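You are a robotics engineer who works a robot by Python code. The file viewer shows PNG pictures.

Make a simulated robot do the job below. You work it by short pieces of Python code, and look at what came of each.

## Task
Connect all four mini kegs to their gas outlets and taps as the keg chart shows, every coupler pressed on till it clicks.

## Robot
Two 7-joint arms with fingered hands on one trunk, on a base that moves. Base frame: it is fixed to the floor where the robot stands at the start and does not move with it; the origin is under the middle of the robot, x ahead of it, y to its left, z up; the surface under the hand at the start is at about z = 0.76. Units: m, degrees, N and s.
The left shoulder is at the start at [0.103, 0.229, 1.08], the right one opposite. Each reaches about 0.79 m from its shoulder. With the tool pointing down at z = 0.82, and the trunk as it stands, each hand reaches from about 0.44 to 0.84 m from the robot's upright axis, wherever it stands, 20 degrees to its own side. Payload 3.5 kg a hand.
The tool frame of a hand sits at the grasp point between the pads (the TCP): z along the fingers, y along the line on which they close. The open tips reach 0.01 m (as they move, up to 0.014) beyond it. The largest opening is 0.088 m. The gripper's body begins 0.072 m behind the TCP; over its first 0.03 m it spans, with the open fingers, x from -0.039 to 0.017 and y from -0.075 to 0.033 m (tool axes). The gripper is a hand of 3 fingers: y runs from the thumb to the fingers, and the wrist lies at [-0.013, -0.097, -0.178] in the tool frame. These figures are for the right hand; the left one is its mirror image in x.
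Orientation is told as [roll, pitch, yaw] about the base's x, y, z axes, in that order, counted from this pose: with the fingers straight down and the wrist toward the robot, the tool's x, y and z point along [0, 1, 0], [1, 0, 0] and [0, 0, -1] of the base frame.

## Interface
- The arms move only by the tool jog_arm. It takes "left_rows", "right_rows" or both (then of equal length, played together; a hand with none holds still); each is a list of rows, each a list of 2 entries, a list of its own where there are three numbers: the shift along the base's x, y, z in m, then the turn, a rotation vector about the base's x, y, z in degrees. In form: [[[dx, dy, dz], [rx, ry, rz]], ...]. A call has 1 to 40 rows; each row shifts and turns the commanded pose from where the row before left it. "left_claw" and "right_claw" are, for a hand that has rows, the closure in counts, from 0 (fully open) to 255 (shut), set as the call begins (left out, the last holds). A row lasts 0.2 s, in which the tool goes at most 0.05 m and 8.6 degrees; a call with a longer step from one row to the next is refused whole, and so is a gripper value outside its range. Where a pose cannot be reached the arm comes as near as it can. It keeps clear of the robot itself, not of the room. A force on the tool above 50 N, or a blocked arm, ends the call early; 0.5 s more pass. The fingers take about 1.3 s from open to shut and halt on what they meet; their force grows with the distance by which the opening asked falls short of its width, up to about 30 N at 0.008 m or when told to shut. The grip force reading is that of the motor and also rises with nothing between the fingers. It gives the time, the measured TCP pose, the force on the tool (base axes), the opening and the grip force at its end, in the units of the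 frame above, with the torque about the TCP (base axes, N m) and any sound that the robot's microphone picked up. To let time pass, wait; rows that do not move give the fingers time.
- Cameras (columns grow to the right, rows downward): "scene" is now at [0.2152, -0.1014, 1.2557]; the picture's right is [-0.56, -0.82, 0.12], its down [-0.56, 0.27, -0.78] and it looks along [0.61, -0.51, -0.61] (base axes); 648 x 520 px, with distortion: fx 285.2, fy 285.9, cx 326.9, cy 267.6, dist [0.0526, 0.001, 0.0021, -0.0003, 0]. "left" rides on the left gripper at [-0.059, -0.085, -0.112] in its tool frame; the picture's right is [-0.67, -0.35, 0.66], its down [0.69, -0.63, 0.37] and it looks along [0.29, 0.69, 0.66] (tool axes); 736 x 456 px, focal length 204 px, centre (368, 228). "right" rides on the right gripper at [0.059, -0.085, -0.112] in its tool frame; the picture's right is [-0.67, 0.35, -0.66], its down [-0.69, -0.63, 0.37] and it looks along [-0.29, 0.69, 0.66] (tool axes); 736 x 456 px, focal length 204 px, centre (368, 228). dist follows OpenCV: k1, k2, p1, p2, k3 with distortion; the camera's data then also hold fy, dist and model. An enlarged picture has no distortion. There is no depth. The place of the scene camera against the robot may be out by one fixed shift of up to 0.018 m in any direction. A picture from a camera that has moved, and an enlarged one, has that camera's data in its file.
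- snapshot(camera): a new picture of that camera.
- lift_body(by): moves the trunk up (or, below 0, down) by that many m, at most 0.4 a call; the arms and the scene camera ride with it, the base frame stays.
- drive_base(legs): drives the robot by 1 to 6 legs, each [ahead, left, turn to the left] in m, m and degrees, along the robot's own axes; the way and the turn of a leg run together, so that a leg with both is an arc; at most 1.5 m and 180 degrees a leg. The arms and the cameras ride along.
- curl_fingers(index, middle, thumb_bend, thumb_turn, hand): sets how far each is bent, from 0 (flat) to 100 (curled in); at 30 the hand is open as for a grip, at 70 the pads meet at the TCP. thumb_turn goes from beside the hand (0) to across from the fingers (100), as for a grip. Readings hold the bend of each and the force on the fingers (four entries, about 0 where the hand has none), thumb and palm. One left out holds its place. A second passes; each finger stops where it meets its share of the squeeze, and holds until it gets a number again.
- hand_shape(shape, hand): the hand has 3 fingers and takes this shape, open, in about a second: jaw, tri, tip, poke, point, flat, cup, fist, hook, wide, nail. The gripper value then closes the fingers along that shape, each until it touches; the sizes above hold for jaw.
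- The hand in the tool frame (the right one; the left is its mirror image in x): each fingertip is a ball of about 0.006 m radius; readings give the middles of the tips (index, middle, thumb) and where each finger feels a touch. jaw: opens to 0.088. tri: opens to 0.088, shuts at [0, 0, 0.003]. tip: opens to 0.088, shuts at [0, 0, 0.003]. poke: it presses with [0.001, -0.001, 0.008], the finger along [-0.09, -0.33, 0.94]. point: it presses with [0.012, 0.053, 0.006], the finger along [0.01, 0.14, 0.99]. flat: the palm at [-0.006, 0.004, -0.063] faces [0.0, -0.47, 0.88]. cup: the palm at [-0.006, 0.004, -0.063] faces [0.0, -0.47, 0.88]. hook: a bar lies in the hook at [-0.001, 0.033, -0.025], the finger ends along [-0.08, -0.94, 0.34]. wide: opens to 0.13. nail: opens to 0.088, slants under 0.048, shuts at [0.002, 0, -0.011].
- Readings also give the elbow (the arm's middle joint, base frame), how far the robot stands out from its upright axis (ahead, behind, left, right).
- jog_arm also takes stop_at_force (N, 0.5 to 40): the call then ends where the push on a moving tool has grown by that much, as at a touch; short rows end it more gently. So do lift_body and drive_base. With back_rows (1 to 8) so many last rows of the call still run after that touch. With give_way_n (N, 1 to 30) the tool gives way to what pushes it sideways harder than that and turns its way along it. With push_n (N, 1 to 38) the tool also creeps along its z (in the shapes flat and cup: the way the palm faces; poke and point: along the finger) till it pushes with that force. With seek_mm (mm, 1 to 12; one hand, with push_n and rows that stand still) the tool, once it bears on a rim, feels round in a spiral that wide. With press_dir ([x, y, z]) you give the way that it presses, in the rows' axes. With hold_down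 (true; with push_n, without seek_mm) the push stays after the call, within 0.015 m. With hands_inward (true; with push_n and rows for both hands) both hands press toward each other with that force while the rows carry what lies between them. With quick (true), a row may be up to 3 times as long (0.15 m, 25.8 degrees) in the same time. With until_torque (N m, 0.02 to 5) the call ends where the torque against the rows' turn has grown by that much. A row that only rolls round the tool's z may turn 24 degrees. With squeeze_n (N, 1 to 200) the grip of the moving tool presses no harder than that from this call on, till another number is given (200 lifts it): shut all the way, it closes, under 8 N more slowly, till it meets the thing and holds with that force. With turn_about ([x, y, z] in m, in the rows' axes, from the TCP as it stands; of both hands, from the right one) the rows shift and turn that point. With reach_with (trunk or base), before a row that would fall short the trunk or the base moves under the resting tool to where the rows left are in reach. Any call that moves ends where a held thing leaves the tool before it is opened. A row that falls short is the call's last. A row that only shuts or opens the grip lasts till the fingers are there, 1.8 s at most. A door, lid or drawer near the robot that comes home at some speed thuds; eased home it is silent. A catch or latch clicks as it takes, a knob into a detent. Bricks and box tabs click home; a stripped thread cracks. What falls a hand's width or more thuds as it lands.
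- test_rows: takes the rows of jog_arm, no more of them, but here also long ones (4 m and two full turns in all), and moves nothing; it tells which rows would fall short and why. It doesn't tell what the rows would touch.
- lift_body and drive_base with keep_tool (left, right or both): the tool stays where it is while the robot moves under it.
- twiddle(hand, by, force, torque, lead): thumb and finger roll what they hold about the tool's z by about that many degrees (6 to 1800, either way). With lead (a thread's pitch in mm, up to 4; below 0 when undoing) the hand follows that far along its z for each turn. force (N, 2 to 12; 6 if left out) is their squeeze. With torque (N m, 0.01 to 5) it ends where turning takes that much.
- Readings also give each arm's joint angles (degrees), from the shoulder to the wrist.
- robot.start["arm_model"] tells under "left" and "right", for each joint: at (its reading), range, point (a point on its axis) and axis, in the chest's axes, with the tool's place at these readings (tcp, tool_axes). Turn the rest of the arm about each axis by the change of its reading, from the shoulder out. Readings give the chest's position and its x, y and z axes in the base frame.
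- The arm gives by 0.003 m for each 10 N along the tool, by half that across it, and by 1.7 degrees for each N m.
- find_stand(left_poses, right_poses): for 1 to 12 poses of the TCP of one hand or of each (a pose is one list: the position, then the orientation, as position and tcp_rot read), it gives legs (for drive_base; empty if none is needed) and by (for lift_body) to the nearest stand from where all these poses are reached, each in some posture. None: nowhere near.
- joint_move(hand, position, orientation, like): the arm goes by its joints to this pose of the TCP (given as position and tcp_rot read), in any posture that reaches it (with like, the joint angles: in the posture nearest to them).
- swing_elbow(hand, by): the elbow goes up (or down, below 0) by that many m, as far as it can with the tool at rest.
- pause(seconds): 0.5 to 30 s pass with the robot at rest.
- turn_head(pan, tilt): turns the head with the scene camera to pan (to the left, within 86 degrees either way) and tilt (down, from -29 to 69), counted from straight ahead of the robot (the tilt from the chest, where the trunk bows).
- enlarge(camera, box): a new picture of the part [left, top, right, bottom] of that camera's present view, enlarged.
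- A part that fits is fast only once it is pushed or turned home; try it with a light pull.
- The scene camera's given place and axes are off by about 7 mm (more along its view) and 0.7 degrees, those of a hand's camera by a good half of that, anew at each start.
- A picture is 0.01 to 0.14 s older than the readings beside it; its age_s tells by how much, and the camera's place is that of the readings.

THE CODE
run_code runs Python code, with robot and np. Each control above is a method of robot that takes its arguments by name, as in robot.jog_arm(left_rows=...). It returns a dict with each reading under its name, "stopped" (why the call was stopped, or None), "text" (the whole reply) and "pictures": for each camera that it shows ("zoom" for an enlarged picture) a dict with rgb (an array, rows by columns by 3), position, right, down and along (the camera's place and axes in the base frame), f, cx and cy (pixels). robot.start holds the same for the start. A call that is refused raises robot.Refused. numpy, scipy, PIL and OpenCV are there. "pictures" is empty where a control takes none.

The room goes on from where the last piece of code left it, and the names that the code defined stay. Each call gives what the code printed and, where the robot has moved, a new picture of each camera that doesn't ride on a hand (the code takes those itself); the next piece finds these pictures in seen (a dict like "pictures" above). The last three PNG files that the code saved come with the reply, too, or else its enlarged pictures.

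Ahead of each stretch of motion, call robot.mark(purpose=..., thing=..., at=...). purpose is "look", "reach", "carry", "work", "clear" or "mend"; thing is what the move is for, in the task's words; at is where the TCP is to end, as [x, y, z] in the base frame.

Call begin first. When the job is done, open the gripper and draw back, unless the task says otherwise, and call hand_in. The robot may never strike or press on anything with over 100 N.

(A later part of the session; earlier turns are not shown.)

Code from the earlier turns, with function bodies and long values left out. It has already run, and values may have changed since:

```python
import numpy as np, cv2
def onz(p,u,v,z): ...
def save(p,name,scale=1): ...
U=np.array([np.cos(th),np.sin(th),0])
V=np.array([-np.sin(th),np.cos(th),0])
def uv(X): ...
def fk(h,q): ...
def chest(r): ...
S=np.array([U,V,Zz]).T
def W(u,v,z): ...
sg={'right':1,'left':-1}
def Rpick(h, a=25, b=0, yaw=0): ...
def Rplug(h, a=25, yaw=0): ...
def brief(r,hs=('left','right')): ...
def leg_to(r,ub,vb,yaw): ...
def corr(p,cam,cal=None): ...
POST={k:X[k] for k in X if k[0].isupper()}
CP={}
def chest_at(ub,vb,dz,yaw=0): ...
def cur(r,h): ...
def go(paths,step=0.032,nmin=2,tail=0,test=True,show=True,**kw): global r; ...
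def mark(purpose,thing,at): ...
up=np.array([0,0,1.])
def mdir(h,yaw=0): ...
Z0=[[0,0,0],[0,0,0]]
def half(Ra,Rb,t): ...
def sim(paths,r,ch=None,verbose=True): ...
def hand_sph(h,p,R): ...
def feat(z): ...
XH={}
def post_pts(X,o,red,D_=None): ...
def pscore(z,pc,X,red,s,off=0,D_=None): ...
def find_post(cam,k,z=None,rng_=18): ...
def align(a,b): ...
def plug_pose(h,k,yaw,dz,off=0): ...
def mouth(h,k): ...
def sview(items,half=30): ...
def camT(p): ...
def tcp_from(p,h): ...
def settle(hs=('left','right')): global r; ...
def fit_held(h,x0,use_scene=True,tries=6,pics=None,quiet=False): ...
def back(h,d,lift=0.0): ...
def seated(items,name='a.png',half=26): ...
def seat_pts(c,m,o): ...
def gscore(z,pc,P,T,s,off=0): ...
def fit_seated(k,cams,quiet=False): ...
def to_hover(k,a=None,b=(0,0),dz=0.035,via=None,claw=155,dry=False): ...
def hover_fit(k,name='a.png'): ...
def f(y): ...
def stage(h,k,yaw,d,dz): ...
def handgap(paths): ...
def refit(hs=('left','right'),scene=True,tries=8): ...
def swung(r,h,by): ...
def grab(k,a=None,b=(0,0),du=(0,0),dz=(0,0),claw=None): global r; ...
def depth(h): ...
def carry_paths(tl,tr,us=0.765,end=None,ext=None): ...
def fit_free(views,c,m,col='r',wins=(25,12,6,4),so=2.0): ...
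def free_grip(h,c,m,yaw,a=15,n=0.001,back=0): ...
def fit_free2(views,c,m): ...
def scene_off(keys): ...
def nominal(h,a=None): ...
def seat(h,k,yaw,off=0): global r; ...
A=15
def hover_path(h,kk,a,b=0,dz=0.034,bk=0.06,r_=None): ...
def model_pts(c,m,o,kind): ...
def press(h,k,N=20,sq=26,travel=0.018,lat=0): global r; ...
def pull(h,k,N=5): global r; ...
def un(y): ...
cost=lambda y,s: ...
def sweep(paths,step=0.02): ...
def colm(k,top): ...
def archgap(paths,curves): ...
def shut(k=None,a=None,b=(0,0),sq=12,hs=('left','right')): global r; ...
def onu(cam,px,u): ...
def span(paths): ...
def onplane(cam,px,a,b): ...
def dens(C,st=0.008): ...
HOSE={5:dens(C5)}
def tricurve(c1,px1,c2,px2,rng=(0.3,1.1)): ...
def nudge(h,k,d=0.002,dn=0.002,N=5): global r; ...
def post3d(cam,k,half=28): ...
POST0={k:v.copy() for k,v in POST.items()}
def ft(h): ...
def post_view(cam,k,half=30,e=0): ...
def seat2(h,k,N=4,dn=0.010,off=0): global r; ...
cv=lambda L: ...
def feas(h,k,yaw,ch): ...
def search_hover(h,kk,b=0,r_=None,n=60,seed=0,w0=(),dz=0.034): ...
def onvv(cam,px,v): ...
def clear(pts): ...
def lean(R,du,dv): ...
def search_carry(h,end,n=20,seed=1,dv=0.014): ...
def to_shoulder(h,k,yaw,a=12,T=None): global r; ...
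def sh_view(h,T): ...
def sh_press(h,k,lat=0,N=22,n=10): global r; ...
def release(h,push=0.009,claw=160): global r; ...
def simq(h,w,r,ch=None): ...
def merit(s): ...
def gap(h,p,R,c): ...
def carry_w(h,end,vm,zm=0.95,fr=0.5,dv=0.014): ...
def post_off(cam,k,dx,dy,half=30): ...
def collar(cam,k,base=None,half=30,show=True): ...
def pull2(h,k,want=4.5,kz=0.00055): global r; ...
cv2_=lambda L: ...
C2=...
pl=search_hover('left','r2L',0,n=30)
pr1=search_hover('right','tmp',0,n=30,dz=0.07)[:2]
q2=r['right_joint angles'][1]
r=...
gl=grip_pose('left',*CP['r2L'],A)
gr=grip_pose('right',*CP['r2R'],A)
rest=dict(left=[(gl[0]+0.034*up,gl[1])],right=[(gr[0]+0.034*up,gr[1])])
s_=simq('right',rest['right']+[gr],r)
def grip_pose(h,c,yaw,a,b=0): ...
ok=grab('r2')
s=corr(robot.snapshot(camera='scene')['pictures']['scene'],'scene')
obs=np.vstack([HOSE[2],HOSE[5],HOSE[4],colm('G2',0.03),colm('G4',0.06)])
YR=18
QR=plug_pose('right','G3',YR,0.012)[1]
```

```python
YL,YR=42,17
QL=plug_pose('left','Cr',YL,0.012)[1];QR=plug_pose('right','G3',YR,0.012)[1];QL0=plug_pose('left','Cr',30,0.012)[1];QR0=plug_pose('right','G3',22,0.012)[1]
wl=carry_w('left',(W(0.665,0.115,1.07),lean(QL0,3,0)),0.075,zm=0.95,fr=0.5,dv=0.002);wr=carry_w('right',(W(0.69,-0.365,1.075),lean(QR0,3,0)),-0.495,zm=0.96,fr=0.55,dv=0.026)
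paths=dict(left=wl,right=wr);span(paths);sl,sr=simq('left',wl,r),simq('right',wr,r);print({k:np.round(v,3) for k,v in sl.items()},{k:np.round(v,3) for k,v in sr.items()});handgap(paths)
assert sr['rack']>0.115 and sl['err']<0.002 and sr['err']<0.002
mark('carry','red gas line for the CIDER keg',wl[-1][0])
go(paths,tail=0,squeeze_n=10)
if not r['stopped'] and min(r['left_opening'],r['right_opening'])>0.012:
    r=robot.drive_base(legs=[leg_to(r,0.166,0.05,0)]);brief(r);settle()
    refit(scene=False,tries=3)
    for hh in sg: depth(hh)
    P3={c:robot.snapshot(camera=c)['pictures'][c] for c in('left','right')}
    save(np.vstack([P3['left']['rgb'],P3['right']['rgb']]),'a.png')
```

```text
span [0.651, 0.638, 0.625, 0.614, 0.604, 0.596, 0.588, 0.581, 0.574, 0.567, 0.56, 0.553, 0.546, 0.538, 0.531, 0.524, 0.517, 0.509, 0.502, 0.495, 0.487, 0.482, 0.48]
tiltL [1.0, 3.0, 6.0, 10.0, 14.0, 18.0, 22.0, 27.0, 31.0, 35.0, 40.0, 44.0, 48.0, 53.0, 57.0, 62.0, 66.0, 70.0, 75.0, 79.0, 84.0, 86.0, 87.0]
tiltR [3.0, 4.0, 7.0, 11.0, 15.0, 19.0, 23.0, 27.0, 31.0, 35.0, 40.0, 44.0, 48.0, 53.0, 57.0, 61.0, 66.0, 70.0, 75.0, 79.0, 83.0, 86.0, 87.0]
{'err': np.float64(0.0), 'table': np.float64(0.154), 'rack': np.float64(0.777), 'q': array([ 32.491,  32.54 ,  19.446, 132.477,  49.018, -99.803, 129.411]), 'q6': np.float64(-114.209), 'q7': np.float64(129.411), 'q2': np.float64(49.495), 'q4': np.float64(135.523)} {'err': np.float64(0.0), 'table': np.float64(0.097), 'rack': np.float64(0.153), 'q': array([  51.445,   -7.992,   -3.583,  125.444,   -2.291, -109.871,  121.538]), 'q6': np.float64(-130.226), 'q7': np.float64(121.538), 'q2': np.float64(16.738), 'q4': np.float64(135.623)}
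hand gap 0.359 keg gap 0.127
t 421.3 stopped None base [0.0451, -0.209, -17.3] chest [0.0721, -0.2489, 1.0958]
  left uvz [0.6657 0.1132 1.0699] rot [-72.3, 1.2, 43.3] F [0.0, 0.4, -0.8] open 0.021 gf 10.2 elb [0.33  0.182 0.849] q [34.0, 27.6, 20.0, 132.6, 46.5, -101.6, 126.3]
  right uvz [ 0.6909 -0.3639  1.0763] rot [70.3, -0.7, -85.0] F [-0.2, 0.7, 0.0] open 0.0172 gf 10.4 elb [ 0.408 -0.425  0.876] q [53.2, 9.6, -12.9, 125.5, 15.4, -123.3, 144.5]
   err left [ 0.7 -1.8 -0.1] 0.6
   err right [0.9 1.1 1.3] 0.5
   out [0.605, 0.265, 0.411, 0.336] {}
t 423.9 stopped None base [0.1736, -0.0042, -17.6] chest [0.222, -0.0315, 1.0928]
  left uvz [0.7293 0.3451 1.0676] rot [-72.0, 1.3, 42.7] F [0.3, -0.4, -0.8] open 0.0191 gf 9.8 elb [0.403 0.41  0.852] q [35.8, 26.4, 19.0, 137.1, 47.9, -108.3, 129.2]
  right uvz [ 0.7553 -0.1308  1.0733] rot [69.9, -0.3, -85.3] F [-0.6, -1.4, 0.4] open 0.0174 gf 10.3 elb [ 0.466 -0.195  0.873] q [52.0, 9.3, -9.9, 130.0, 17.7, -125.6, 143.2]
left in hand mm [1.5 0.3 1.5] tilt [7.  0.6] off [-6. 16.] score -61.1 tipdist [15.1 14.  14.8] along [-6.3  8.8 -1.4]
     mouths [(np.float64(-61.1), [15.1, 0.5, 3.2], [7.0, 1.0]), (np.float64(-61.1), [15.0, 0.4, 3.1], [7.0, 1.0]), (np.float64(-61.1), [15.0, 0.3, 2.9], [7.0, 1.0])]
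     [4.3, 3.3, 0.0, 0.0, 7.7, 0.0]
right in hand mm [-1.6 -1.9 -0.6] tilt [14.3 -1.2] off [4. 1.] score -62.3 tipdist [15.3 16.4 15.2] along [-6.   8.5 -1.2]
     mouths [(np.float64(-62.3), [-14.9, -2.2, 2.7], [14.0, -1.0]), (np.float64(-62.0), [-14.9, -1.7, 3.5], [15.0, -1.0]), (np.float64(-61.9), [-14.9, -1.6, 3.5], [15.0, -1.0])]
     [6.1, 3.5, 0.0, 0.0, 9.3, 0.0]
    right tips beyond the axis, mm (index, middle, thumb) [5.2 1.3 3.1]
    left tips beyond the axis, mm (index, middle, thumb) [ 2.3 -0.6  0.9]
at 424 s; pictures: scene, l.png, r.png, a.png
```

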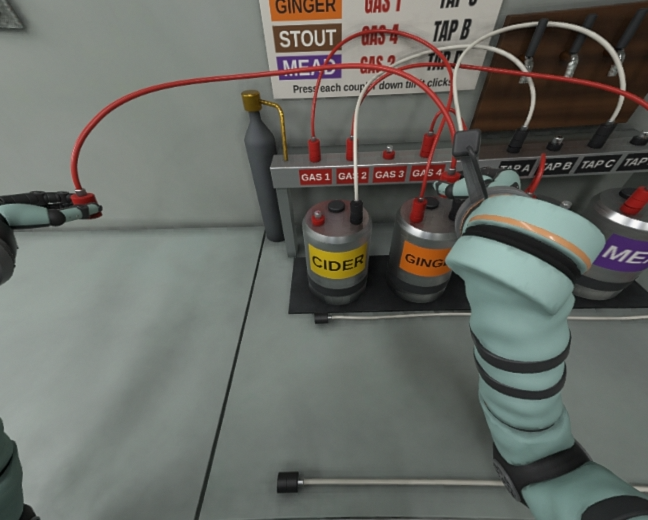

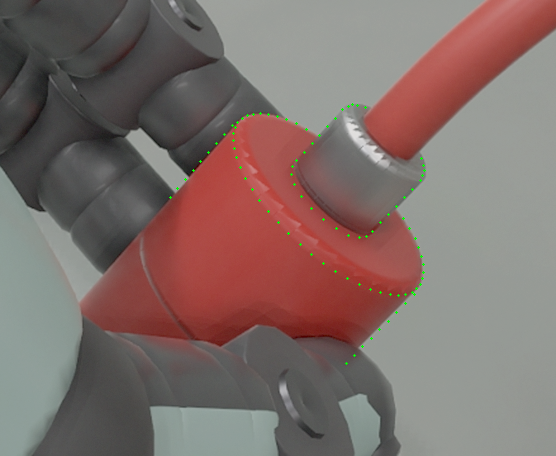

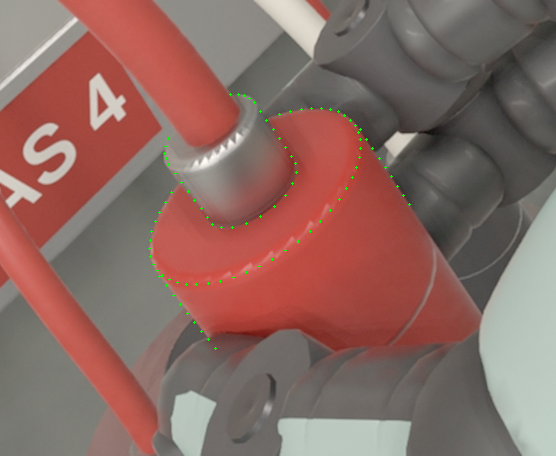

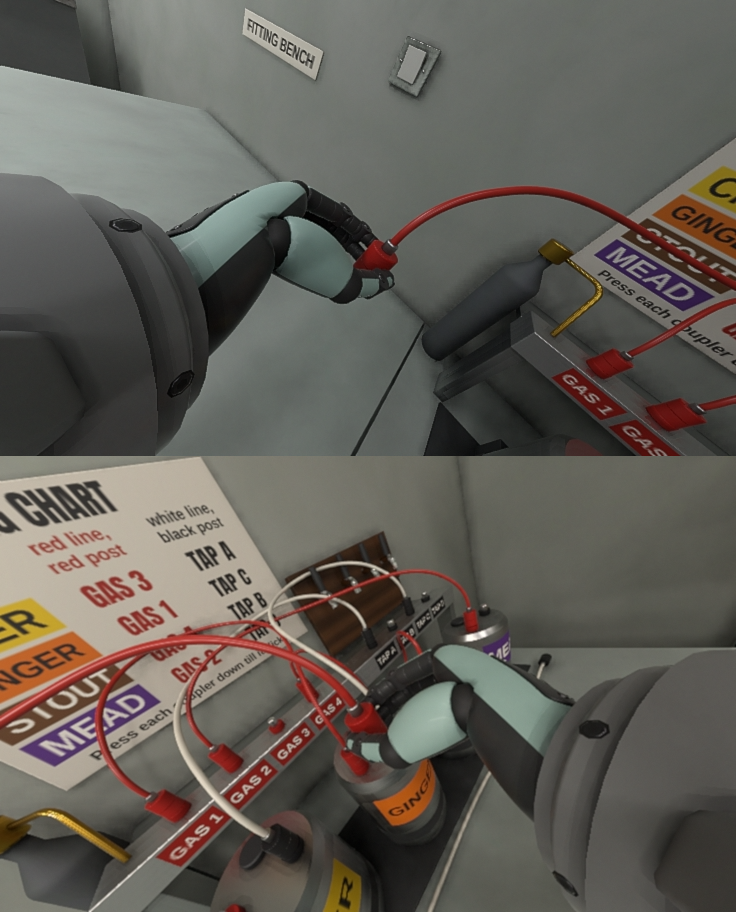

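```python
QL=plug_pose('left','Cr',YL,0.012)[1];QR=plug_pose('right','G3',YR,0.012)[1];RL=cur(r,'left')[1];RR=cur(r,'right')[1]
wr=[(W(0.785,-0.068,1.085),lean(QR,-3,0)),(W(0.875,-0.061,1.08),lean(QR,-2,-1)),(W(0.925,-0.068,1.072),QR),(W(0.955,-0.082,1.064),QR),plug_pose('right','G3',YR,0.012)]
wl=[(W(0.735,0.29,1.075),lean(half(RL,QL,0.5),-4,0)),(W(0.76,0.20,1.065),lean(QL,-3,-2)),(W(0.785,0.125,1.045),QL),(W(0.81,0.078,1.022),QL),plug_pose('left','Cr',YL,0.010)]
paths=dict(left=wl,right=wr);sim(paths,r);handgap(paths);archgap(paths,{'2':HOSE[2],'5':HOSE[5],'4':HOSE[4],'Cb':colm('Cb',0.02)})
mark('carry','red gas line: GAS 3 to the CIDER keg',wr[-1][0])
go(paths,step=0.024,tail=1);settle()
refit(scene=False,tries=3)
for hh in sg: depth(hh)
i1=collar('left','Cr');i2=collar('right','G3');print(mouth('left','Cr'),mouth('right','G3'))
save(np.hstack([i1,i2]),'a.png')
```

```text
left 13 maxerr 0.0003 min table 0.069 min rack 0.889 qend [ 47.   3. -19. 105.  -6. -69. 137.] q6 min -108.0
right 13 maxerr 0.0003 min table 0.102 min rack 0.552 qend [ 77.  19. -25.  68.   2. -83. 161.] q6 min -126.0
every row is in reach
left fingertips at the last pose, as now bent (base frame): [[0.825, -0.193, 1.009], [0.824, -0.19, 0.994], [0.798, -0.207, 1.004]]
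right fingertips at the last pose, as now bent (base frame): [[0.906, -0.394, 1.066], [0.902, -0.395, 1.052], [0.904, -0.364, 1.061]]
hand gap 0.065 keg gap 0.035
left 20 {'2': (np.float64(0.125), 19), '5': (np.float64(0.045), 19), '4': (np.float64(0.148), 19), 'Cb': (np.float64(0.046), 19)}
right 20 {'2': (np.float64(0.01), 11), '5': (np.float64(0.004), 12), '4': (np.float64(0.04), 16), 'Cb': (np.float64(0.058), 17)}
t 428.6 stopped None base [0.1734, -0.0041, -17.7] chest [0.2227, -0.033, 1.0931]
  left uvz [0.8325 0.0532 1.0039] rot [-83.1, 0.5, 30.7] F [-0.9, 0.1, -0.9] open 0.0202 gf 10.0 elb [0.453 0.287 0.86 ] q [48.7, 8.5, -23.2, 105.0, -4.2, -71.6, 144.9]
  right uvz [ 0.9747 -0.0945  1.0614] rot [76.1, -1.0, -90.6] F [0.7, -0.5, -0.3] open 0.0174 gf 10.3 elb [ 0.539 -0.178  0.979] q [75.4, 13.9, -18.1, 68.1, -4.9, -80.8, 155.6]
   err left [-1.5  1.3  1.1] 0.1
   err right [-2.9  0.   2.3] 0.6
   out [0.827, 0.264, 0.295, 0.318] {}
left in hand mm [1.6 0.5 0.9] tilt [6.2 0.2] off [ 6. -1.] score -61.2 tipdist [15.  15.1 15.1] along [-6.5  8.9 -1.4]
     mouths [(np.float64(-61.2), [15.2, 0.5, 2.4], [6.0, 0.0]), (np.float64(-61.1), [15.3, 0.8, 2.7], [6.0, 0.0]), (np.float64(-59.9), [15.5, 1.2, 3.3], [7.0, 0.0])]
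     [5.2, 2.8, 0.1, 0.1, 8.0, 0.0]
right in hand mm [-1.8 -1.1 -0.4] tilt [14.7  0.1] off [ 5. -1.] score -58.8 tipdist [14.6 16.  14.8] along [-5.9  7.6 -0.6]
     mouths [(np.float64(-58.8), [-15.1, -1.1, 3.1], [15.0, 0.0]), (np.float64(-58.4), [-14.9, -1.1, 3.1], [15.0, 0.0]), (np.float64(-49.5), [-15.2, -1.3, 2.6], [12.0, -2.0])]
     [6.4, 2.8, 0.1, 0.1, 8.9, 0.0]
    right tips beyond the axis, mm (index, middle, thumb) [5.1 1.  2.5]
    left tips beyond the axis, mm (index, middle, thumb) [2.8 1.  1.4]
Cr collar px (8, -2) score 9.9 offset [ 0.4 -0.5  0.6]
G3 collar px (10, 2) score 10.2 offset [-0.9 -0.4 -0.6]
(array([-3.2,  1.4, 12. ]), array([-0.8,  0.2])) (array([-3. , -0.1, 14.7]), array([ 1.1, -0.9]))
at 429 s; pictures: scene, l.png, r.png, a.png
```

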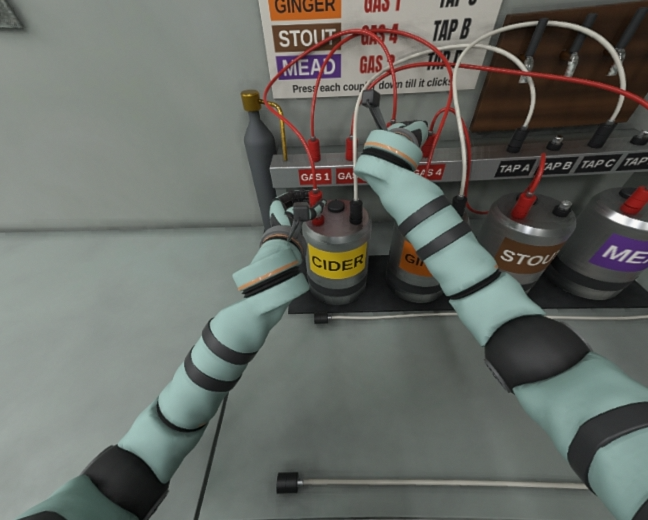

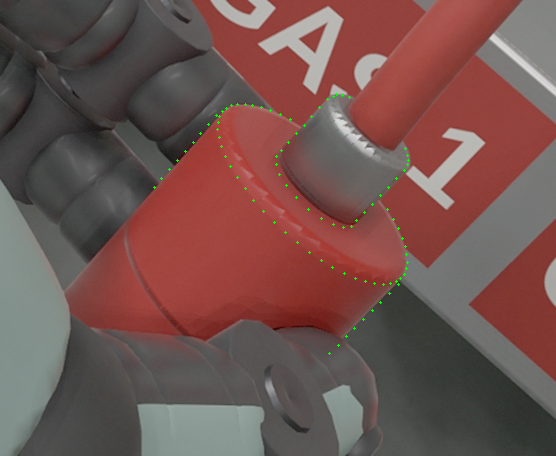

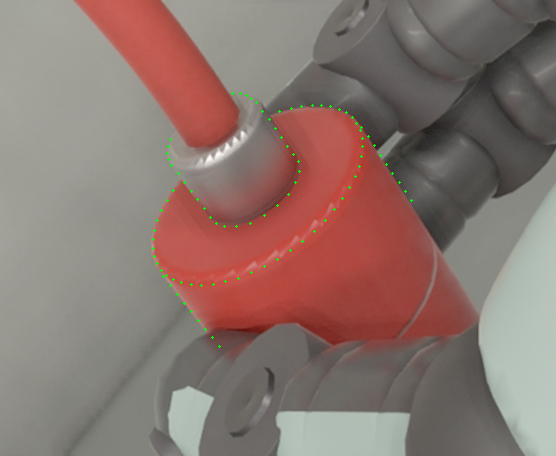

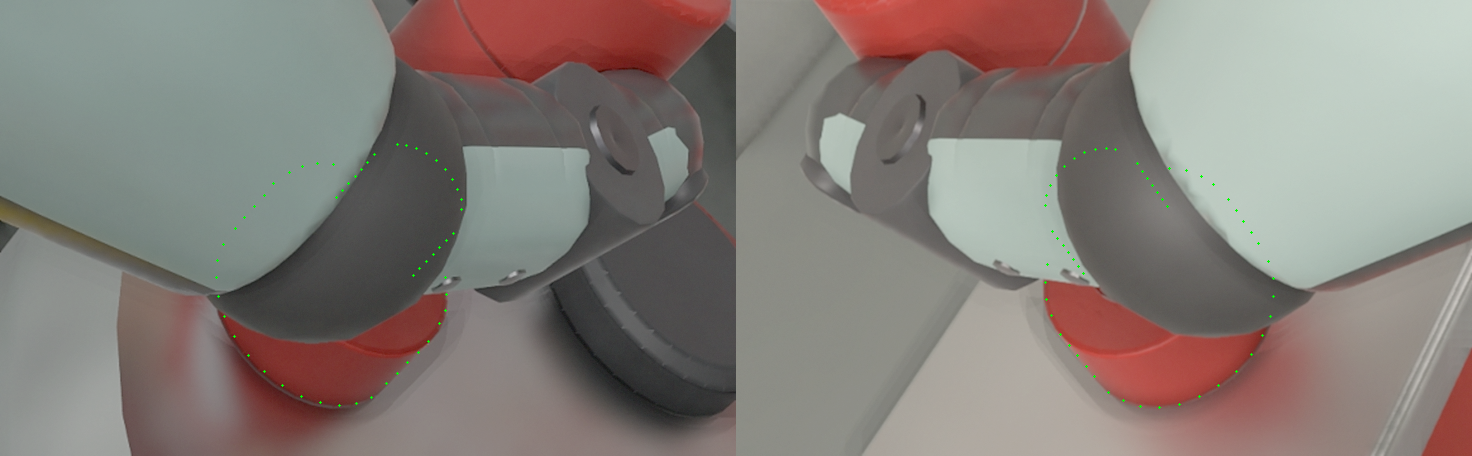

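```python
h='right';mark('work','red coupler onto GAS 3',plug_pose(h,'G3',YR,-0.011)[0])
z=seat2(h,'G3',dn=0.012)
refit((h,),scene=False,tries=2);depth(h);print(mouth(h,'G3'));save(post_view(h,'G3'),'a.png')
```

```text
seat G3 430.3 stopped in row 5 (ri None ('F', array([-1.4,  0.8, -3.9]), 'M', array([-0.  ,  0.08,  0.02])) [6.4, 3.2, 0.0, 0.1, 10.0, 0.1] mouth (array([ 2.5,  1.8, -1.5]), array([ 1.1, -0.8]))
right in hand mm [-2.4 -0.5 -0.3] tilt [14.4 -1.8] off [ 5. -0.] score -58.1 tipdist [15.4 16.4 14.7] along [-6.7  7.5 -0.9]
     mouths [(np.float64(-58.1), [-15.6, -0.9, 3.2], [14.0, -2.0]), (np.float64(-57.2), [-15.9, 0.3, 3.8], [14.0, -0.0])]
     [6.4, 3.2, 0.0, 0.1, 10.0, 0.1]
    right tips beyond the axis, mm (index, middle, thumb) [5.7 2.4 2.2]
(array([ 2.5,  1.6, -2.1]), array([0.2, 0.9]))
at 430 s; pictures: scene, r.png, a.png
```

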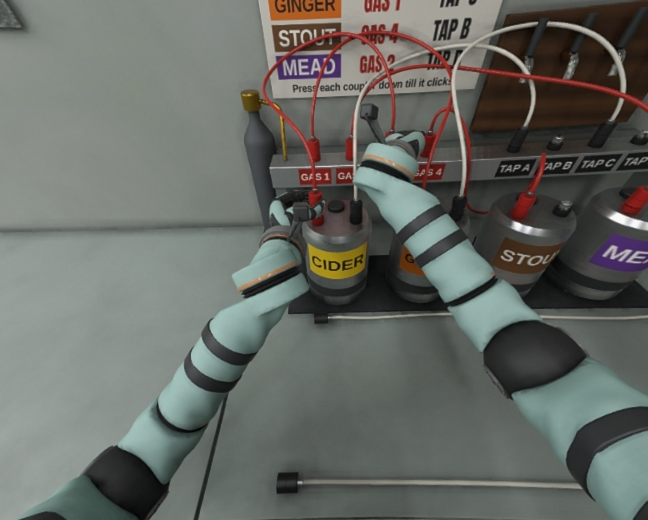

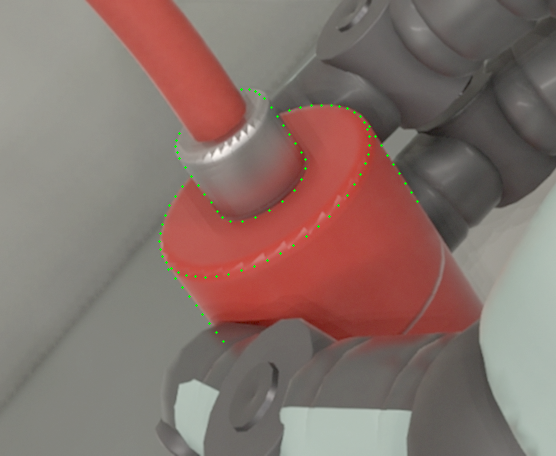

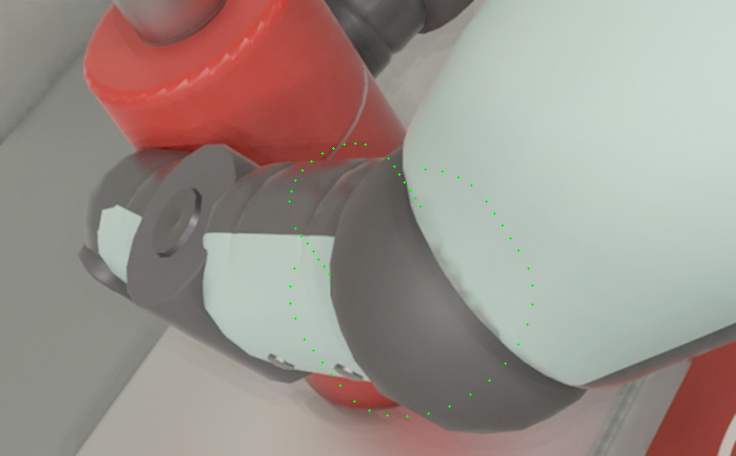

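```python
POST['G3']=POST['G3']+W(0.0023,0.0015,0.0015)
hd=press(h,'G3',N=21,sq=26,travel=0.033,lat=W(-0.0012,0.0014,-0.001));print(r['t'],ft(h),r[h+'_fingertips'])
if hd: dp=pull2(h,'G3',kz=0.0006)
XH[h]=XH[h]+np.array([0.002,0,0,0,0]);refit((h,),scene=False,tries=4);depth(h);print(mouth(h,'G3'))
save(post_view('right','G3',40),'a.png')
```

```text
press G3 stopped in row 9 (right hand): the force on the tool changed HEARD snap F [-0.4, -2.3, 5.3] [17.0, 10.4, 0.0, 0.0, 25.6, 0.0] 0.0134
  mouth (array([ -0.9,  -2. , -14.1]), array([0.3, 0.7]))
432.7 ('F', array([ 0.3, -2.3,  5.3]), 'M', array([-0.05,  0.04,  0.  ])) [[0.0089, 0.0123, 0.0041], [-0.0104, 0.014, 0.0035], [0.0032, -0.014, 0.002]]
pull 5.9 mm ('F', array([ 0.4, -0.2, -8.8]), 'M', array([ 0.01,  0.07, -0.02])) None (array([ -2.9,  -0.5, -12.2]), array([-0.2,  0.6]))
right in hand mm [-1.4 -0.9 -1.3] tilt [15.8  0.8] off [11.  6.] score -61.8 tipdist [15.5 14.9 14.9] along [-7.7 10.2  0.1]
     mouths [(np.float64(-61.8), [-14.6, -0.7, 2.4], [16.0, 1.0]), (np.float64(-61.1), [-14.6, -0.9, 3.1], [17.0, 0.0]), (np.float64(-57.9), [-15.0, -0.9, 3.2], [15.0, -1.0])]
     [16.1, 10.2, 0.0, 0.1, 26.6, 0.0]
    right tips beyond the axis, mm (index, middle, thumb) [8.1 2.2 3.5]
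(array([ -3.3,  -0.8, -11. ]), array([ 1.9, -1.5]))
at 434 s; pictures: scene, r.png, a.png
```

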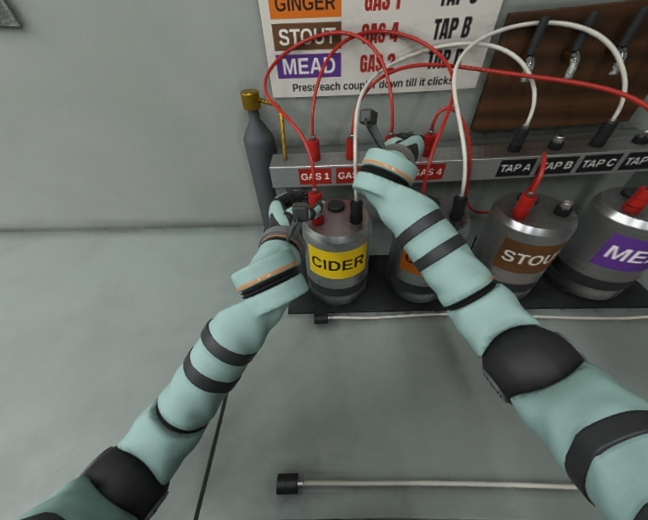

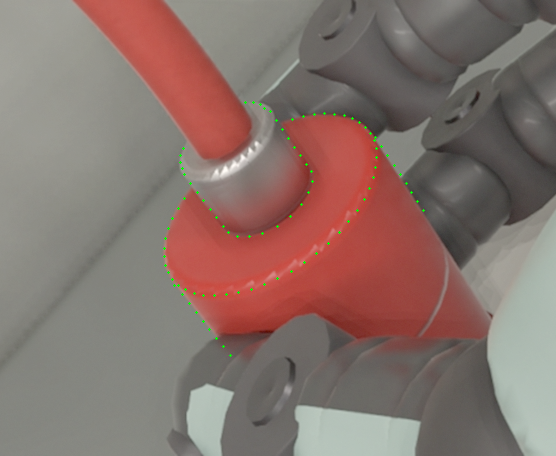

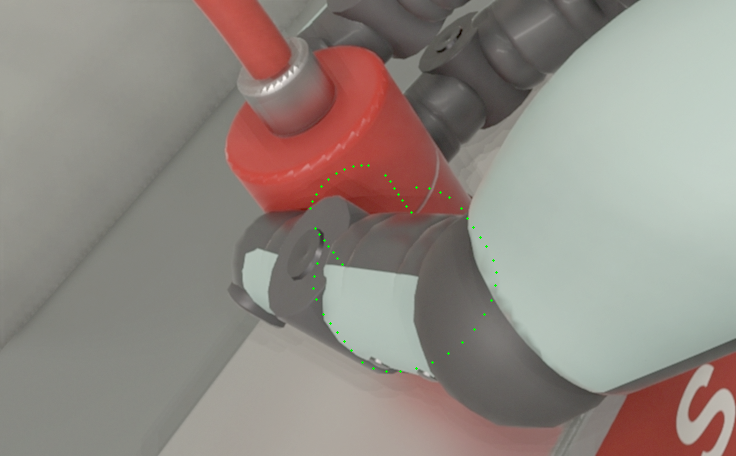

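```python
p,R=cur(r,'right');wr=[(p-0.018*R[:,2]+0.002*up,R),(W(0.925,-0.069,1.06),R),(W(0.875,-0.062,1.07),R),(W(0.79,-0.064,1.075),R),(W(0.745,-0.125,1.06),plug_pose('right','G3',24,0)[1])]
mark('clear','red coupler on GAS 3',wr[-1][0])
r=robot.jog_arm(right_rows=[[[0,0,-0.004],[0,0,0]]]*2);print(ft('right'))
r=robot.jog_arm(right_rows=[[[0,0,0.002],[0,0,0]],Z0],right_claw=166,squeeze_n=12);settle()
paths=dict(right=wr,left=[plug_pose('left','Cr',YL,0.008)]);archgap(paths,{'2':HOSE[2],'5':HOSE[5],'4':HOSE[4]});handgap(paths)
go(paths,step=0.024,tail=1,show=False);settle()
h='left';refit((h,),scene=False,tries=2);depth(h);i1=collar(h,'Cr');print(mouth(h,'Cr'))
save(np.hstack([i1,fit_seated('G3',['scene'])]),'a.png')
```

```text
('F', array([ 3.4, -1.2,  3.8]), 'M', array([-0.09, -0.06,  0.04]))
right 17 {'2': (np.float64(0.006), 2), '5': (np.float64(0.003), 5), '4': (np.float64(0.047), 3)}
left 17 {'2': (np.float64(0.125), 16), '5': (np.float64(0.044), 16), '4': (np.float64(0.148), 16)}
hand gap 0.013 keg gap 0.033
left in hand mm [2.2 0.4 1. ] tilt [3.2 0.8] off [ 7. -6.] score -64.7 tipdist [15.1 15.2 15.7] along [-7.1  8.4 -0.3]
     mouths [(np.float64(-64.7), [15.9, 0.6, 1.7], [3.0, 1.0]), (np.float64(-60.6), [15.7, 1.3, 2.5], [6.0, 3.0])]
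     [5.1, 3.0, 0.1, 0.0, 8.1, 0.0]
    left tips beyond the axis, mm (index, middle, thumb) [2.4 1.5 0.9]
Cr collar px (0, -4) score 10.1 offset [0.2 0.3 0.2]
(array([ 1.4, -0.4,  6. ]), array([-2.1,  2.9]))
G3 mouth mm [  0.    0.3 -11.3] top leans (u,v) deg [ 0.9 -2.6] offs [array([7., 5.])]
at 440 s; pictures: scene, l.png, a.png
```

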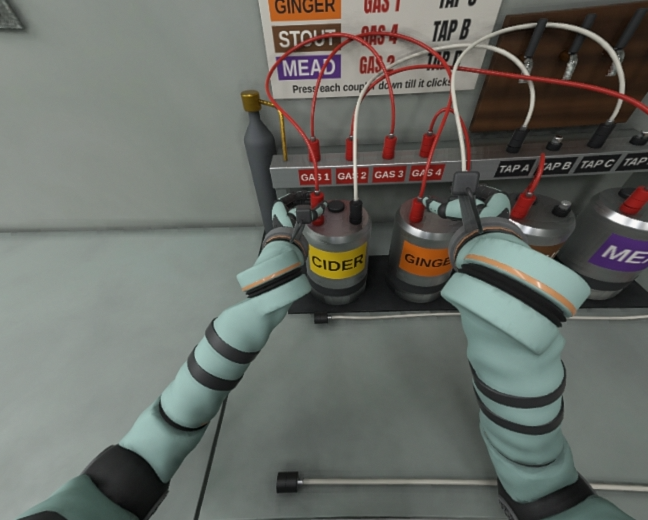

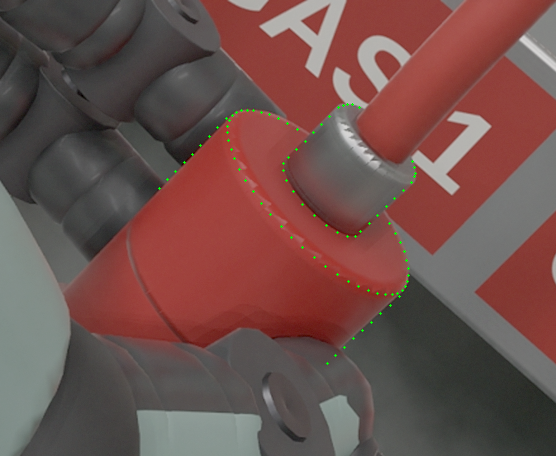

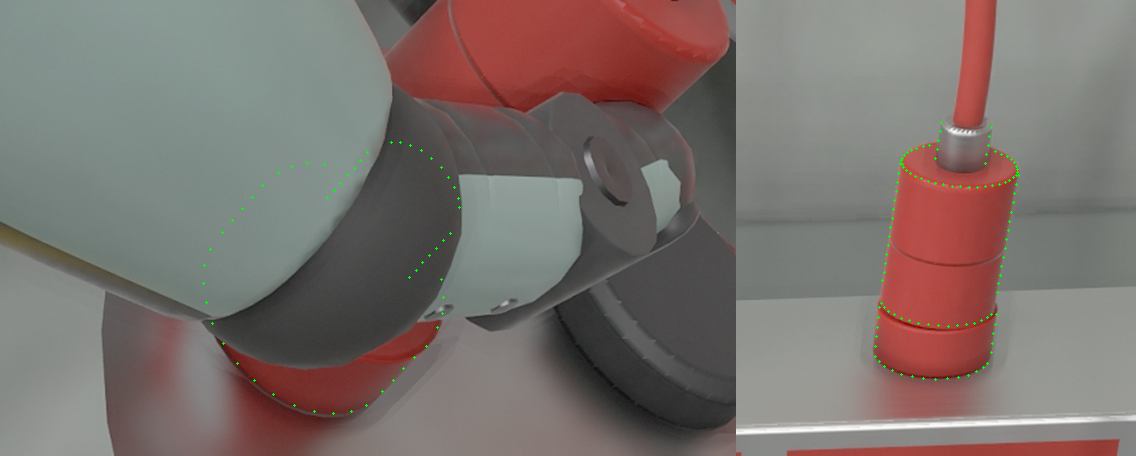

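```python
mark('work','red coupler onto the CIDER gas post',plug_pose(h,'Cr',YL,-0.011)[0])
z=seat2(h,'Cr',dn=0.012)
refit((h,),scene=False,tries=2);depth(h);print(mouth(h,'Cr'));save(post_view(h,'Cr'),'a.png')
ch=chest(r);print(clear(fk(h,r[h+'_joint angles'])[2]@ch[1].T+ch[0]))
```

```text
seat Cr 441.6 stopped in row 5 (le None ('F', array([-0.1,  0.5, -1.8]), 'M', array([ 0.  , -0.01, -0.01])) [5.6, 2.9, 0.1, 0.0, 8.2, 0.0] mouth (array([-2.1, -0.4, -3.4]), array([-2.1,  2.7]))
left in hand mm [2.1 0.2 0.4] tilt [3.4 1.6] off [6. 2.] score -57.7 tipdist [15.5 15.3 15.5] along [-6.7  8.8 -0.3]
     mouths [(np.float64(-57.7), [15.8, 0.5, 1.2], [3.0, 2.0]), (np.float64(-54.3), [16.1, 0.3, 1.6], [0.0, -2.0])]
     [5.6, 2.9, 0.1, 0.0, 8.2, 0.0]
    left tips beyond the axis, mm (index, middle, thumb) [3.  2.  1.5]
(array([-2.5, -0.1, -3.2]), array([-1.5,  3.2]))
(np.float64(0.086), np.float64(0.888))
at 442 s; pictures: scene, l.png, a.png
```

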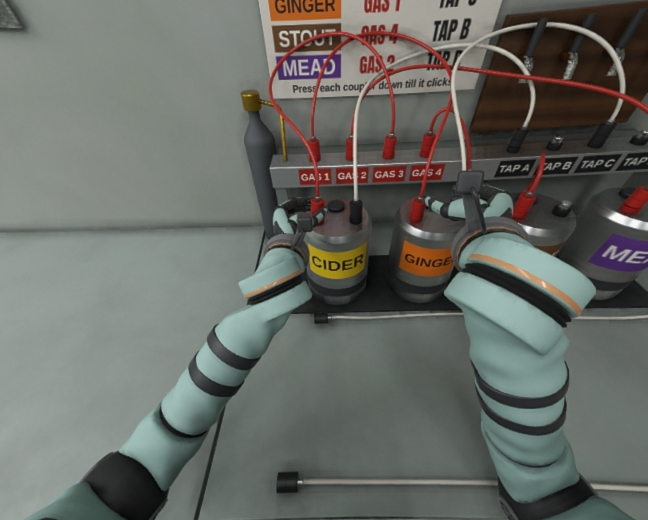

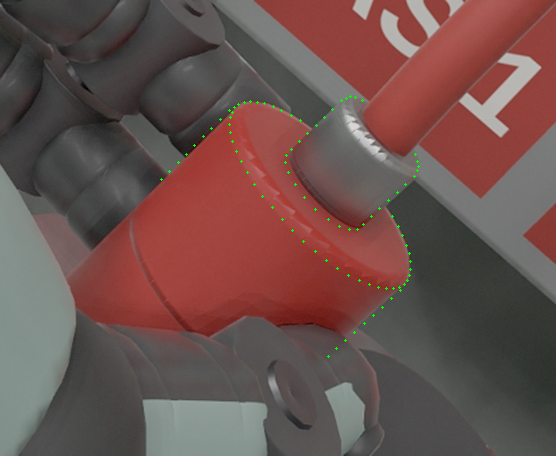

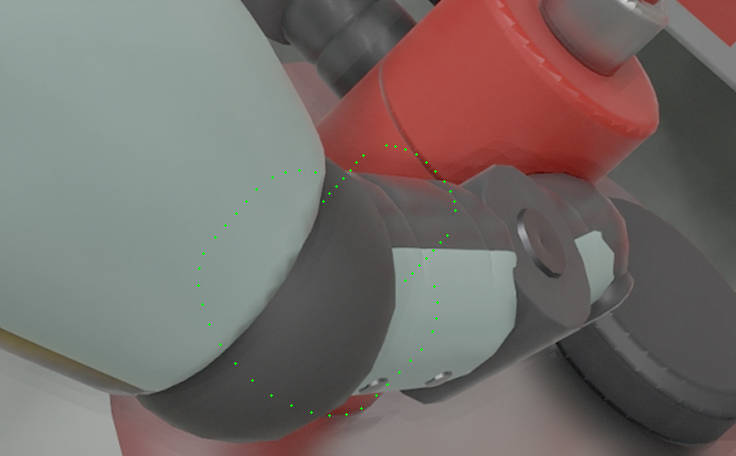

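```python
hd=press(h,'Cr',N=21,sq=26,travel=0.030,lat=W(-0.0010,-0.0005,-0.001));print(r['t'],ft(h),r[h+'_fingertips'])
if hd: dp=pull2(h,'Cr',want=3.5,kz=0.0004)
XH[h]=XH[h]+np.array([-0.002,0,0,0,0]);refit((h,),scene=False,tries=4);depth(h);print(mouth(h,'Cr'))
save(post_view(h,'Cr',40),'a.png')
```

```text
press Cr stopped in row 9 (left hand): the force on the tool changed  HEARD snap F [0.5, -1.0, 4.6] [15.9, 8.4, 0.0, 0.1, 24.2, 0.0] 0.017
  mouth (array([ -3.2,  -0.5, -12.4]), array([-0.6,  3.1]))
444.0 ('F', array([ 0.8, -0.8,  4.6]), 'M', array([-0.02, -0.06,  0.06])) [[-0.0067, 0.0157, 0.0029], [0.0092, 0.015, 0.0034], [-0.0023, -0.0128, 0.0013]]
pull 3.2 mm ('F', array([-1.5,  0.2,  0.1]), 'M', array([-0.01, -0.08,  0.01])) None (array([ -2.8,   1. , -12.8]), array([-1.1,  3.2]))
left in hand mm [-0.5  0.7  0.4] tilt [ 6.1 -1.8] off [ 9. -1.] score -60.0 tipdist [15.1 14.7 14.7] along [-6.4  9.5 -1. ]
     mouths [(np.float64(-60.0), [13.1, 0.3, 1.8], [6.0, -2.0]), (np.float64(-60.0), [13.1, 0.3, 1.8], [6.0, -2.0]), (np.float64(-59.9), [13.0, 0.1, 1.7], [6.0, -2.0])]
     [15.5, 7.8, 0.1, 0.0, 24.4, 0.0]
    left tips beyond the axis, mm (index, middle, thumb) [3.2 2.  1.3]
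(array([ -2.3,   0.1, -10.2]), array([-1.3, -1.1]))
at 445 s; pictures: scene, l.png, a.png
```

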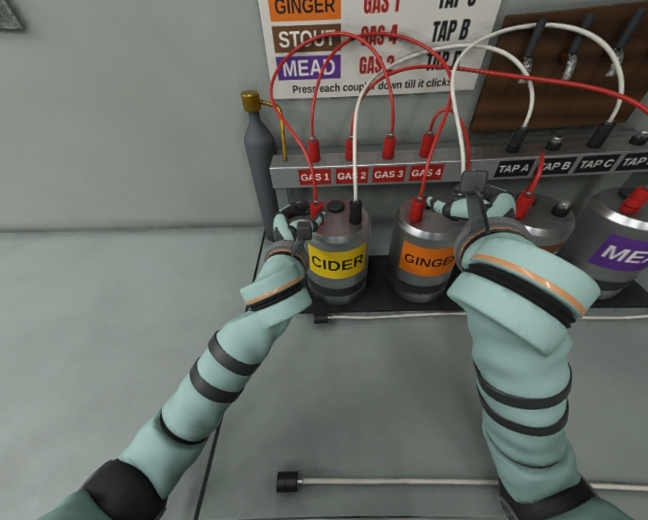

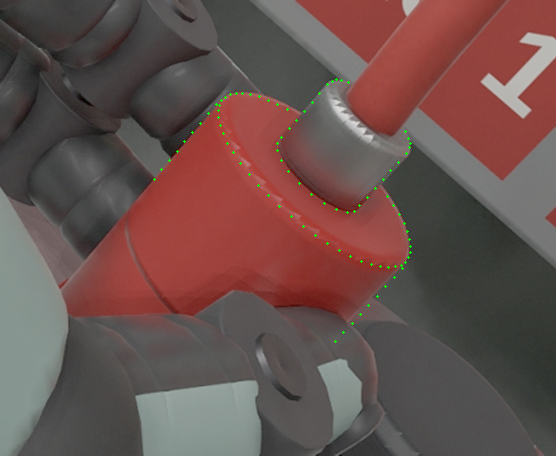

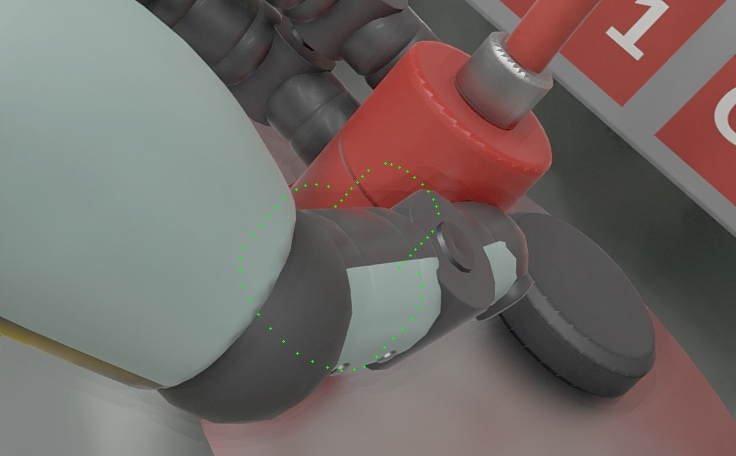

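```python
r=robot.jog_arm(left_rows=[[[0,0,0.0017],[0,0,0]]]*2);print('pull',ft(h),r.get('heard'))
if r['left_ft_force'][2]<-2.5:
    p,R=cur(r,'left');wl=[(p-0.018*R[:,2]+0.002*up,R),(W(0.775,0.10,1.0),R),(W(0.735,0.125,1.02),Rplug('left',18,38))]
    mark('clear','red coupler on the CIDER gas post',wl[-1][0])
    r=robot.jog_arm(left_rows=[[[0,0,-0.002],[0,0,0]],Z0],left_claw=160,squeeze_n=12);settle()
    go(dict(left=wl),step=0.026,show=False);settle()
    im=fit_seated('Cr',['scene','left']);save(im,'a.png')
    mark('reach','white beer line for the STOUT keg',grip_pose('left',*CP['w4L'],A)[0])
    r=robot.drive_base(legs=[leg_to(r,0.160,-0.183,0)]);settle();brief(r)
```

```text
pull ('F', array([-2. , -0.4, -9.5]), 'M', array([-0.03,  0.04,  0.  ])) None
Cr mouth mm [  0.    0.1 -11.5] top leans (u,v) deg [ 1.7 -0.9] offs [array([ 1., -1.]), array([-3., -1.])]
t 450.3 stopped None base [0.0998, -0.2174, -17.8] chest [0.1446, -0.2514, 1.0927]
  left uvz [ 0.7271 -0.1061  1.0198] rot [-71.80175727263027, -0.020348453028400746, 34.49786279082433] F [0.2, -0.1, -0.5] open 0.0334 gf 0.1 elb [0.415 0.081 0.836] q [40.9, 11.2, -19.2, 131.9, 15.1, -105.0, 140.2]
  right uvz [ 0.7356 -0.3617  1.058 ] rot [74.6651890573464, 1.2135735744428378, -83.6046513014861] F [0.1, 0.0, 0.1] open 0.031 gf 0.1 elb [ 0.43  -0.425  0.846] q [45.3, 8.4, -11.3, 132.9, 11.2, -114.9, 141.1]
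at 450 s; pictures: scene, a.png
```

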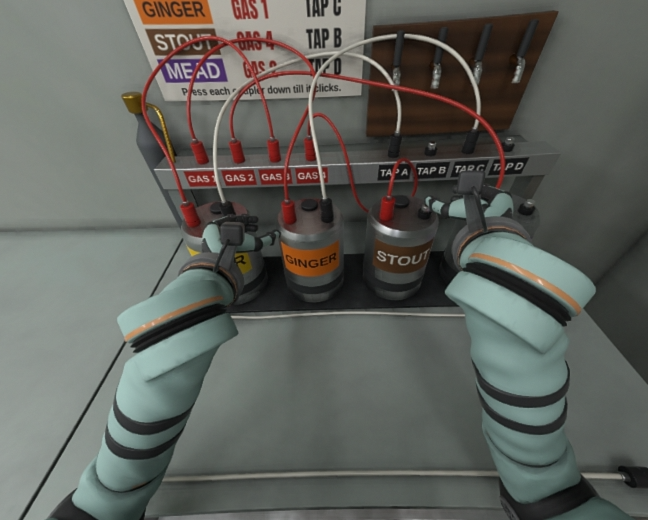

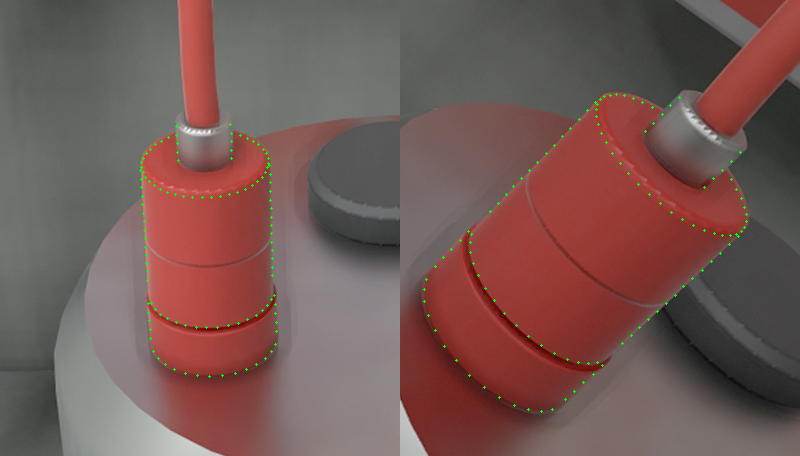

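```python
def keggap(h,p,R):
    C,rr=hand_sph(h,p,R);Q=C@S;return round(min((np.hypot(np.maximum(0,np.hypot(Q[:,0]-0.857,Q[:,1]-v0)-0.067),np.maximum(0,Q[:,2]-0.957))-rr).min() for v0 in(0.016,-0.164,-0.344,-0.524)),4)
for b in(0,-6,-10): print(b,[keggap(hh,*grip_pose(hh,*CP['w4'+hh[0].upper()],A,b)) for hh in('left','right')])
BL=-10
pl=search_hover('left','w4L',BL,n=30);pr=search_hover('right','w4R',0,n=40)
paths=dict(left=pl,right=pr)
for hh in paths: print(hh,[uv(p).round(3).tolist() for p,R in paths[hh]])
sim(paths,r);handgap(paths)
```

```text
0 [np.float64(-0.0054), np.float64(0.0482)]
-6 [np.float64(-0.0006), np.float64(0.051)]
-10 [np.float64(0.0028), np.float64(0.0531)]
left w4L -10 [0.37 0.18 0.05 0.49 0.3  0.12] {'err': np.float64(0.0), 'table': np.float64(0.073), 'rack': np.float64(0.696), 'q': array([ 36.114,  39.411, -27.97 , 109.171,  33.787, -96.613,  70.166]), 'q6': np.float64(-137.828), 'q7': np.float64(138.323), 'q2': np.float64(39.56), 'q4': np.float64(133.104)}
right w4R 0 [0.38 0.53 0.43 0.75 0.11 0.12] {'err': np.float64(0.0), 'table': np.float64(0.078), 'rack': np.float64(0.151), 'q': array([ 30.696,  35.864,  10.958,  92.919,  47.537, -92.155,  21.452]), 'q6': np.float64(-147.009), 'q7': np.float64(138.537), 'q2': np.float64(37.102), 'q4': np.float64(134.574)}
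left [[0.735, -0.078, 1.013], [0.753, 0.036, 0.89], [0.748, 0.052, 0.807]]
right [[0.741, -0.512, 0.988], [0.755, -0.618, 0.894], [0.75, -0.646, 0.807]]
left 26 maxerr 0.0001 min table 0.072 min rack 0.695 qend [  38.   39.  -25.  112.   39. -103.   70.] q6 min -138.0
right 26 maxerr 0.0001 min table 0.078 min rack 0.151 qend [ 33.  37.  12.  96.  52. -99.  24.] q6 min -147.0
every row is in reach
left fingertips at the last pose, as now bent (base frame): [[0.753, -0.182, 0.805], [0.756, -0.17, 0.809], [0.71, -0.165, 0.8]]
right fingertips at the last pose, as now bent (base frame): [[0.545, -0.844, 0.803], [0.541, -0.856, 0.806], [0.502, -0.835, 0.804]]
hand gap 0.165 keg gap -0.002
at 450 s; pictures: scene
```

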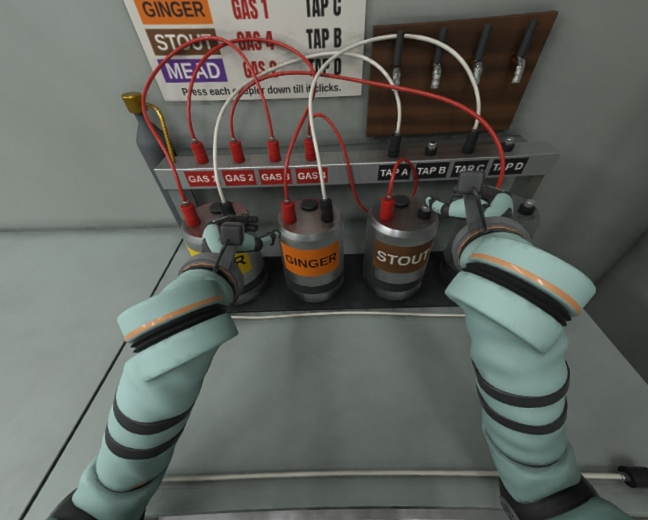

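```python
BL=-8;g=grip_pose('left',*CP['w4L'],A,BL);RL=cur(r,'left')[1]
pl=[(W(0.715,-0.06,1.0),half(RL,g[1],0.45)),(W(0.722,0.04,0.89),half(RL,g[1],0.82)),(g[0]+0.034*up-0.006*U,g[1])]
pr[1]=(pr[1][0]-0.012*U,pr[1][1]);paths=dict(left=pl,right=pr);sim(paths,r);handgap(paths)
go(paths,left_claw=168,right_claw=160,tail=1);settle();hover_fit('w4')
```

```text
left 26 maxerr 0.0001 min table 0.072 min rack 0.696 qend [  37.   38.  -23.  113.   42. -107.   69.] q6 min -140.0
right 26 maxerr 0.0002 min table 0.078 min rack 0.152 qend [  33.   37.   13.   96.   51. -100.   24.] q6 min -146.0
every row is in reach
left fingertips at the last pose, as now bent (base frame): [[0.747, -0.181, 0.804], [0.75, -0.168, 0.808], [0.704, -0.164, 0.801]]
right fingertips at the last pose, as now bent (base frame): [[0.545, -0.843, 0.802], [0.541, -0.856, 0.806], [0.502, -0.835, 0.804]]
hand gap 0.167 keg gap 0.007
t 456.9 stopped None base [0.1, -0.2172, -17.8] chest [0.1444, -0.2508, 1.0943]
  left uvz [0.7428 0.0542 0.8069] rot [15.1, -8.3, -16.5] F [0.3, 0.4, 0.0] open 0.0307 gf 0.1 elb [0.407 0.226 0.89 ] q [39.2, 41.7, -27.1, 111.8, 42.3, -103.9, 72.6]
  right uvz [ 0.7497 -0.647   0.8073] rot [-14.9, -0.1, -17.3] F [0.7, -0.6, -0.4] open 0.0321 gf 0.0 elb [ 0.369 -0.613  0.891] q [31.8, 42.9, 7.1, 94.5, 54.3, -94.6, 27.6]
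   err left [0.9 2.6 0.2] 0.3
   err right [-0.7 -0.7  0.6] 0.1
   out [0.646, 0.255, 0.469, 0.512] {}
w4L [0.7507 0.0584 0.772 ] was [0.7479 0.0546 0.7716] 2.6 0.82 40 clear (np.float64(0.13), np.float64(0.797))
w4R [ 0.7484 -0.6459  0.772 ] was [ 0.7504 -0.6493  0.7716] 0.7 1.35 56 clear (np.float64(0.123), np.float64(0.129))
at 457 s; pictures: scene, a.png
```

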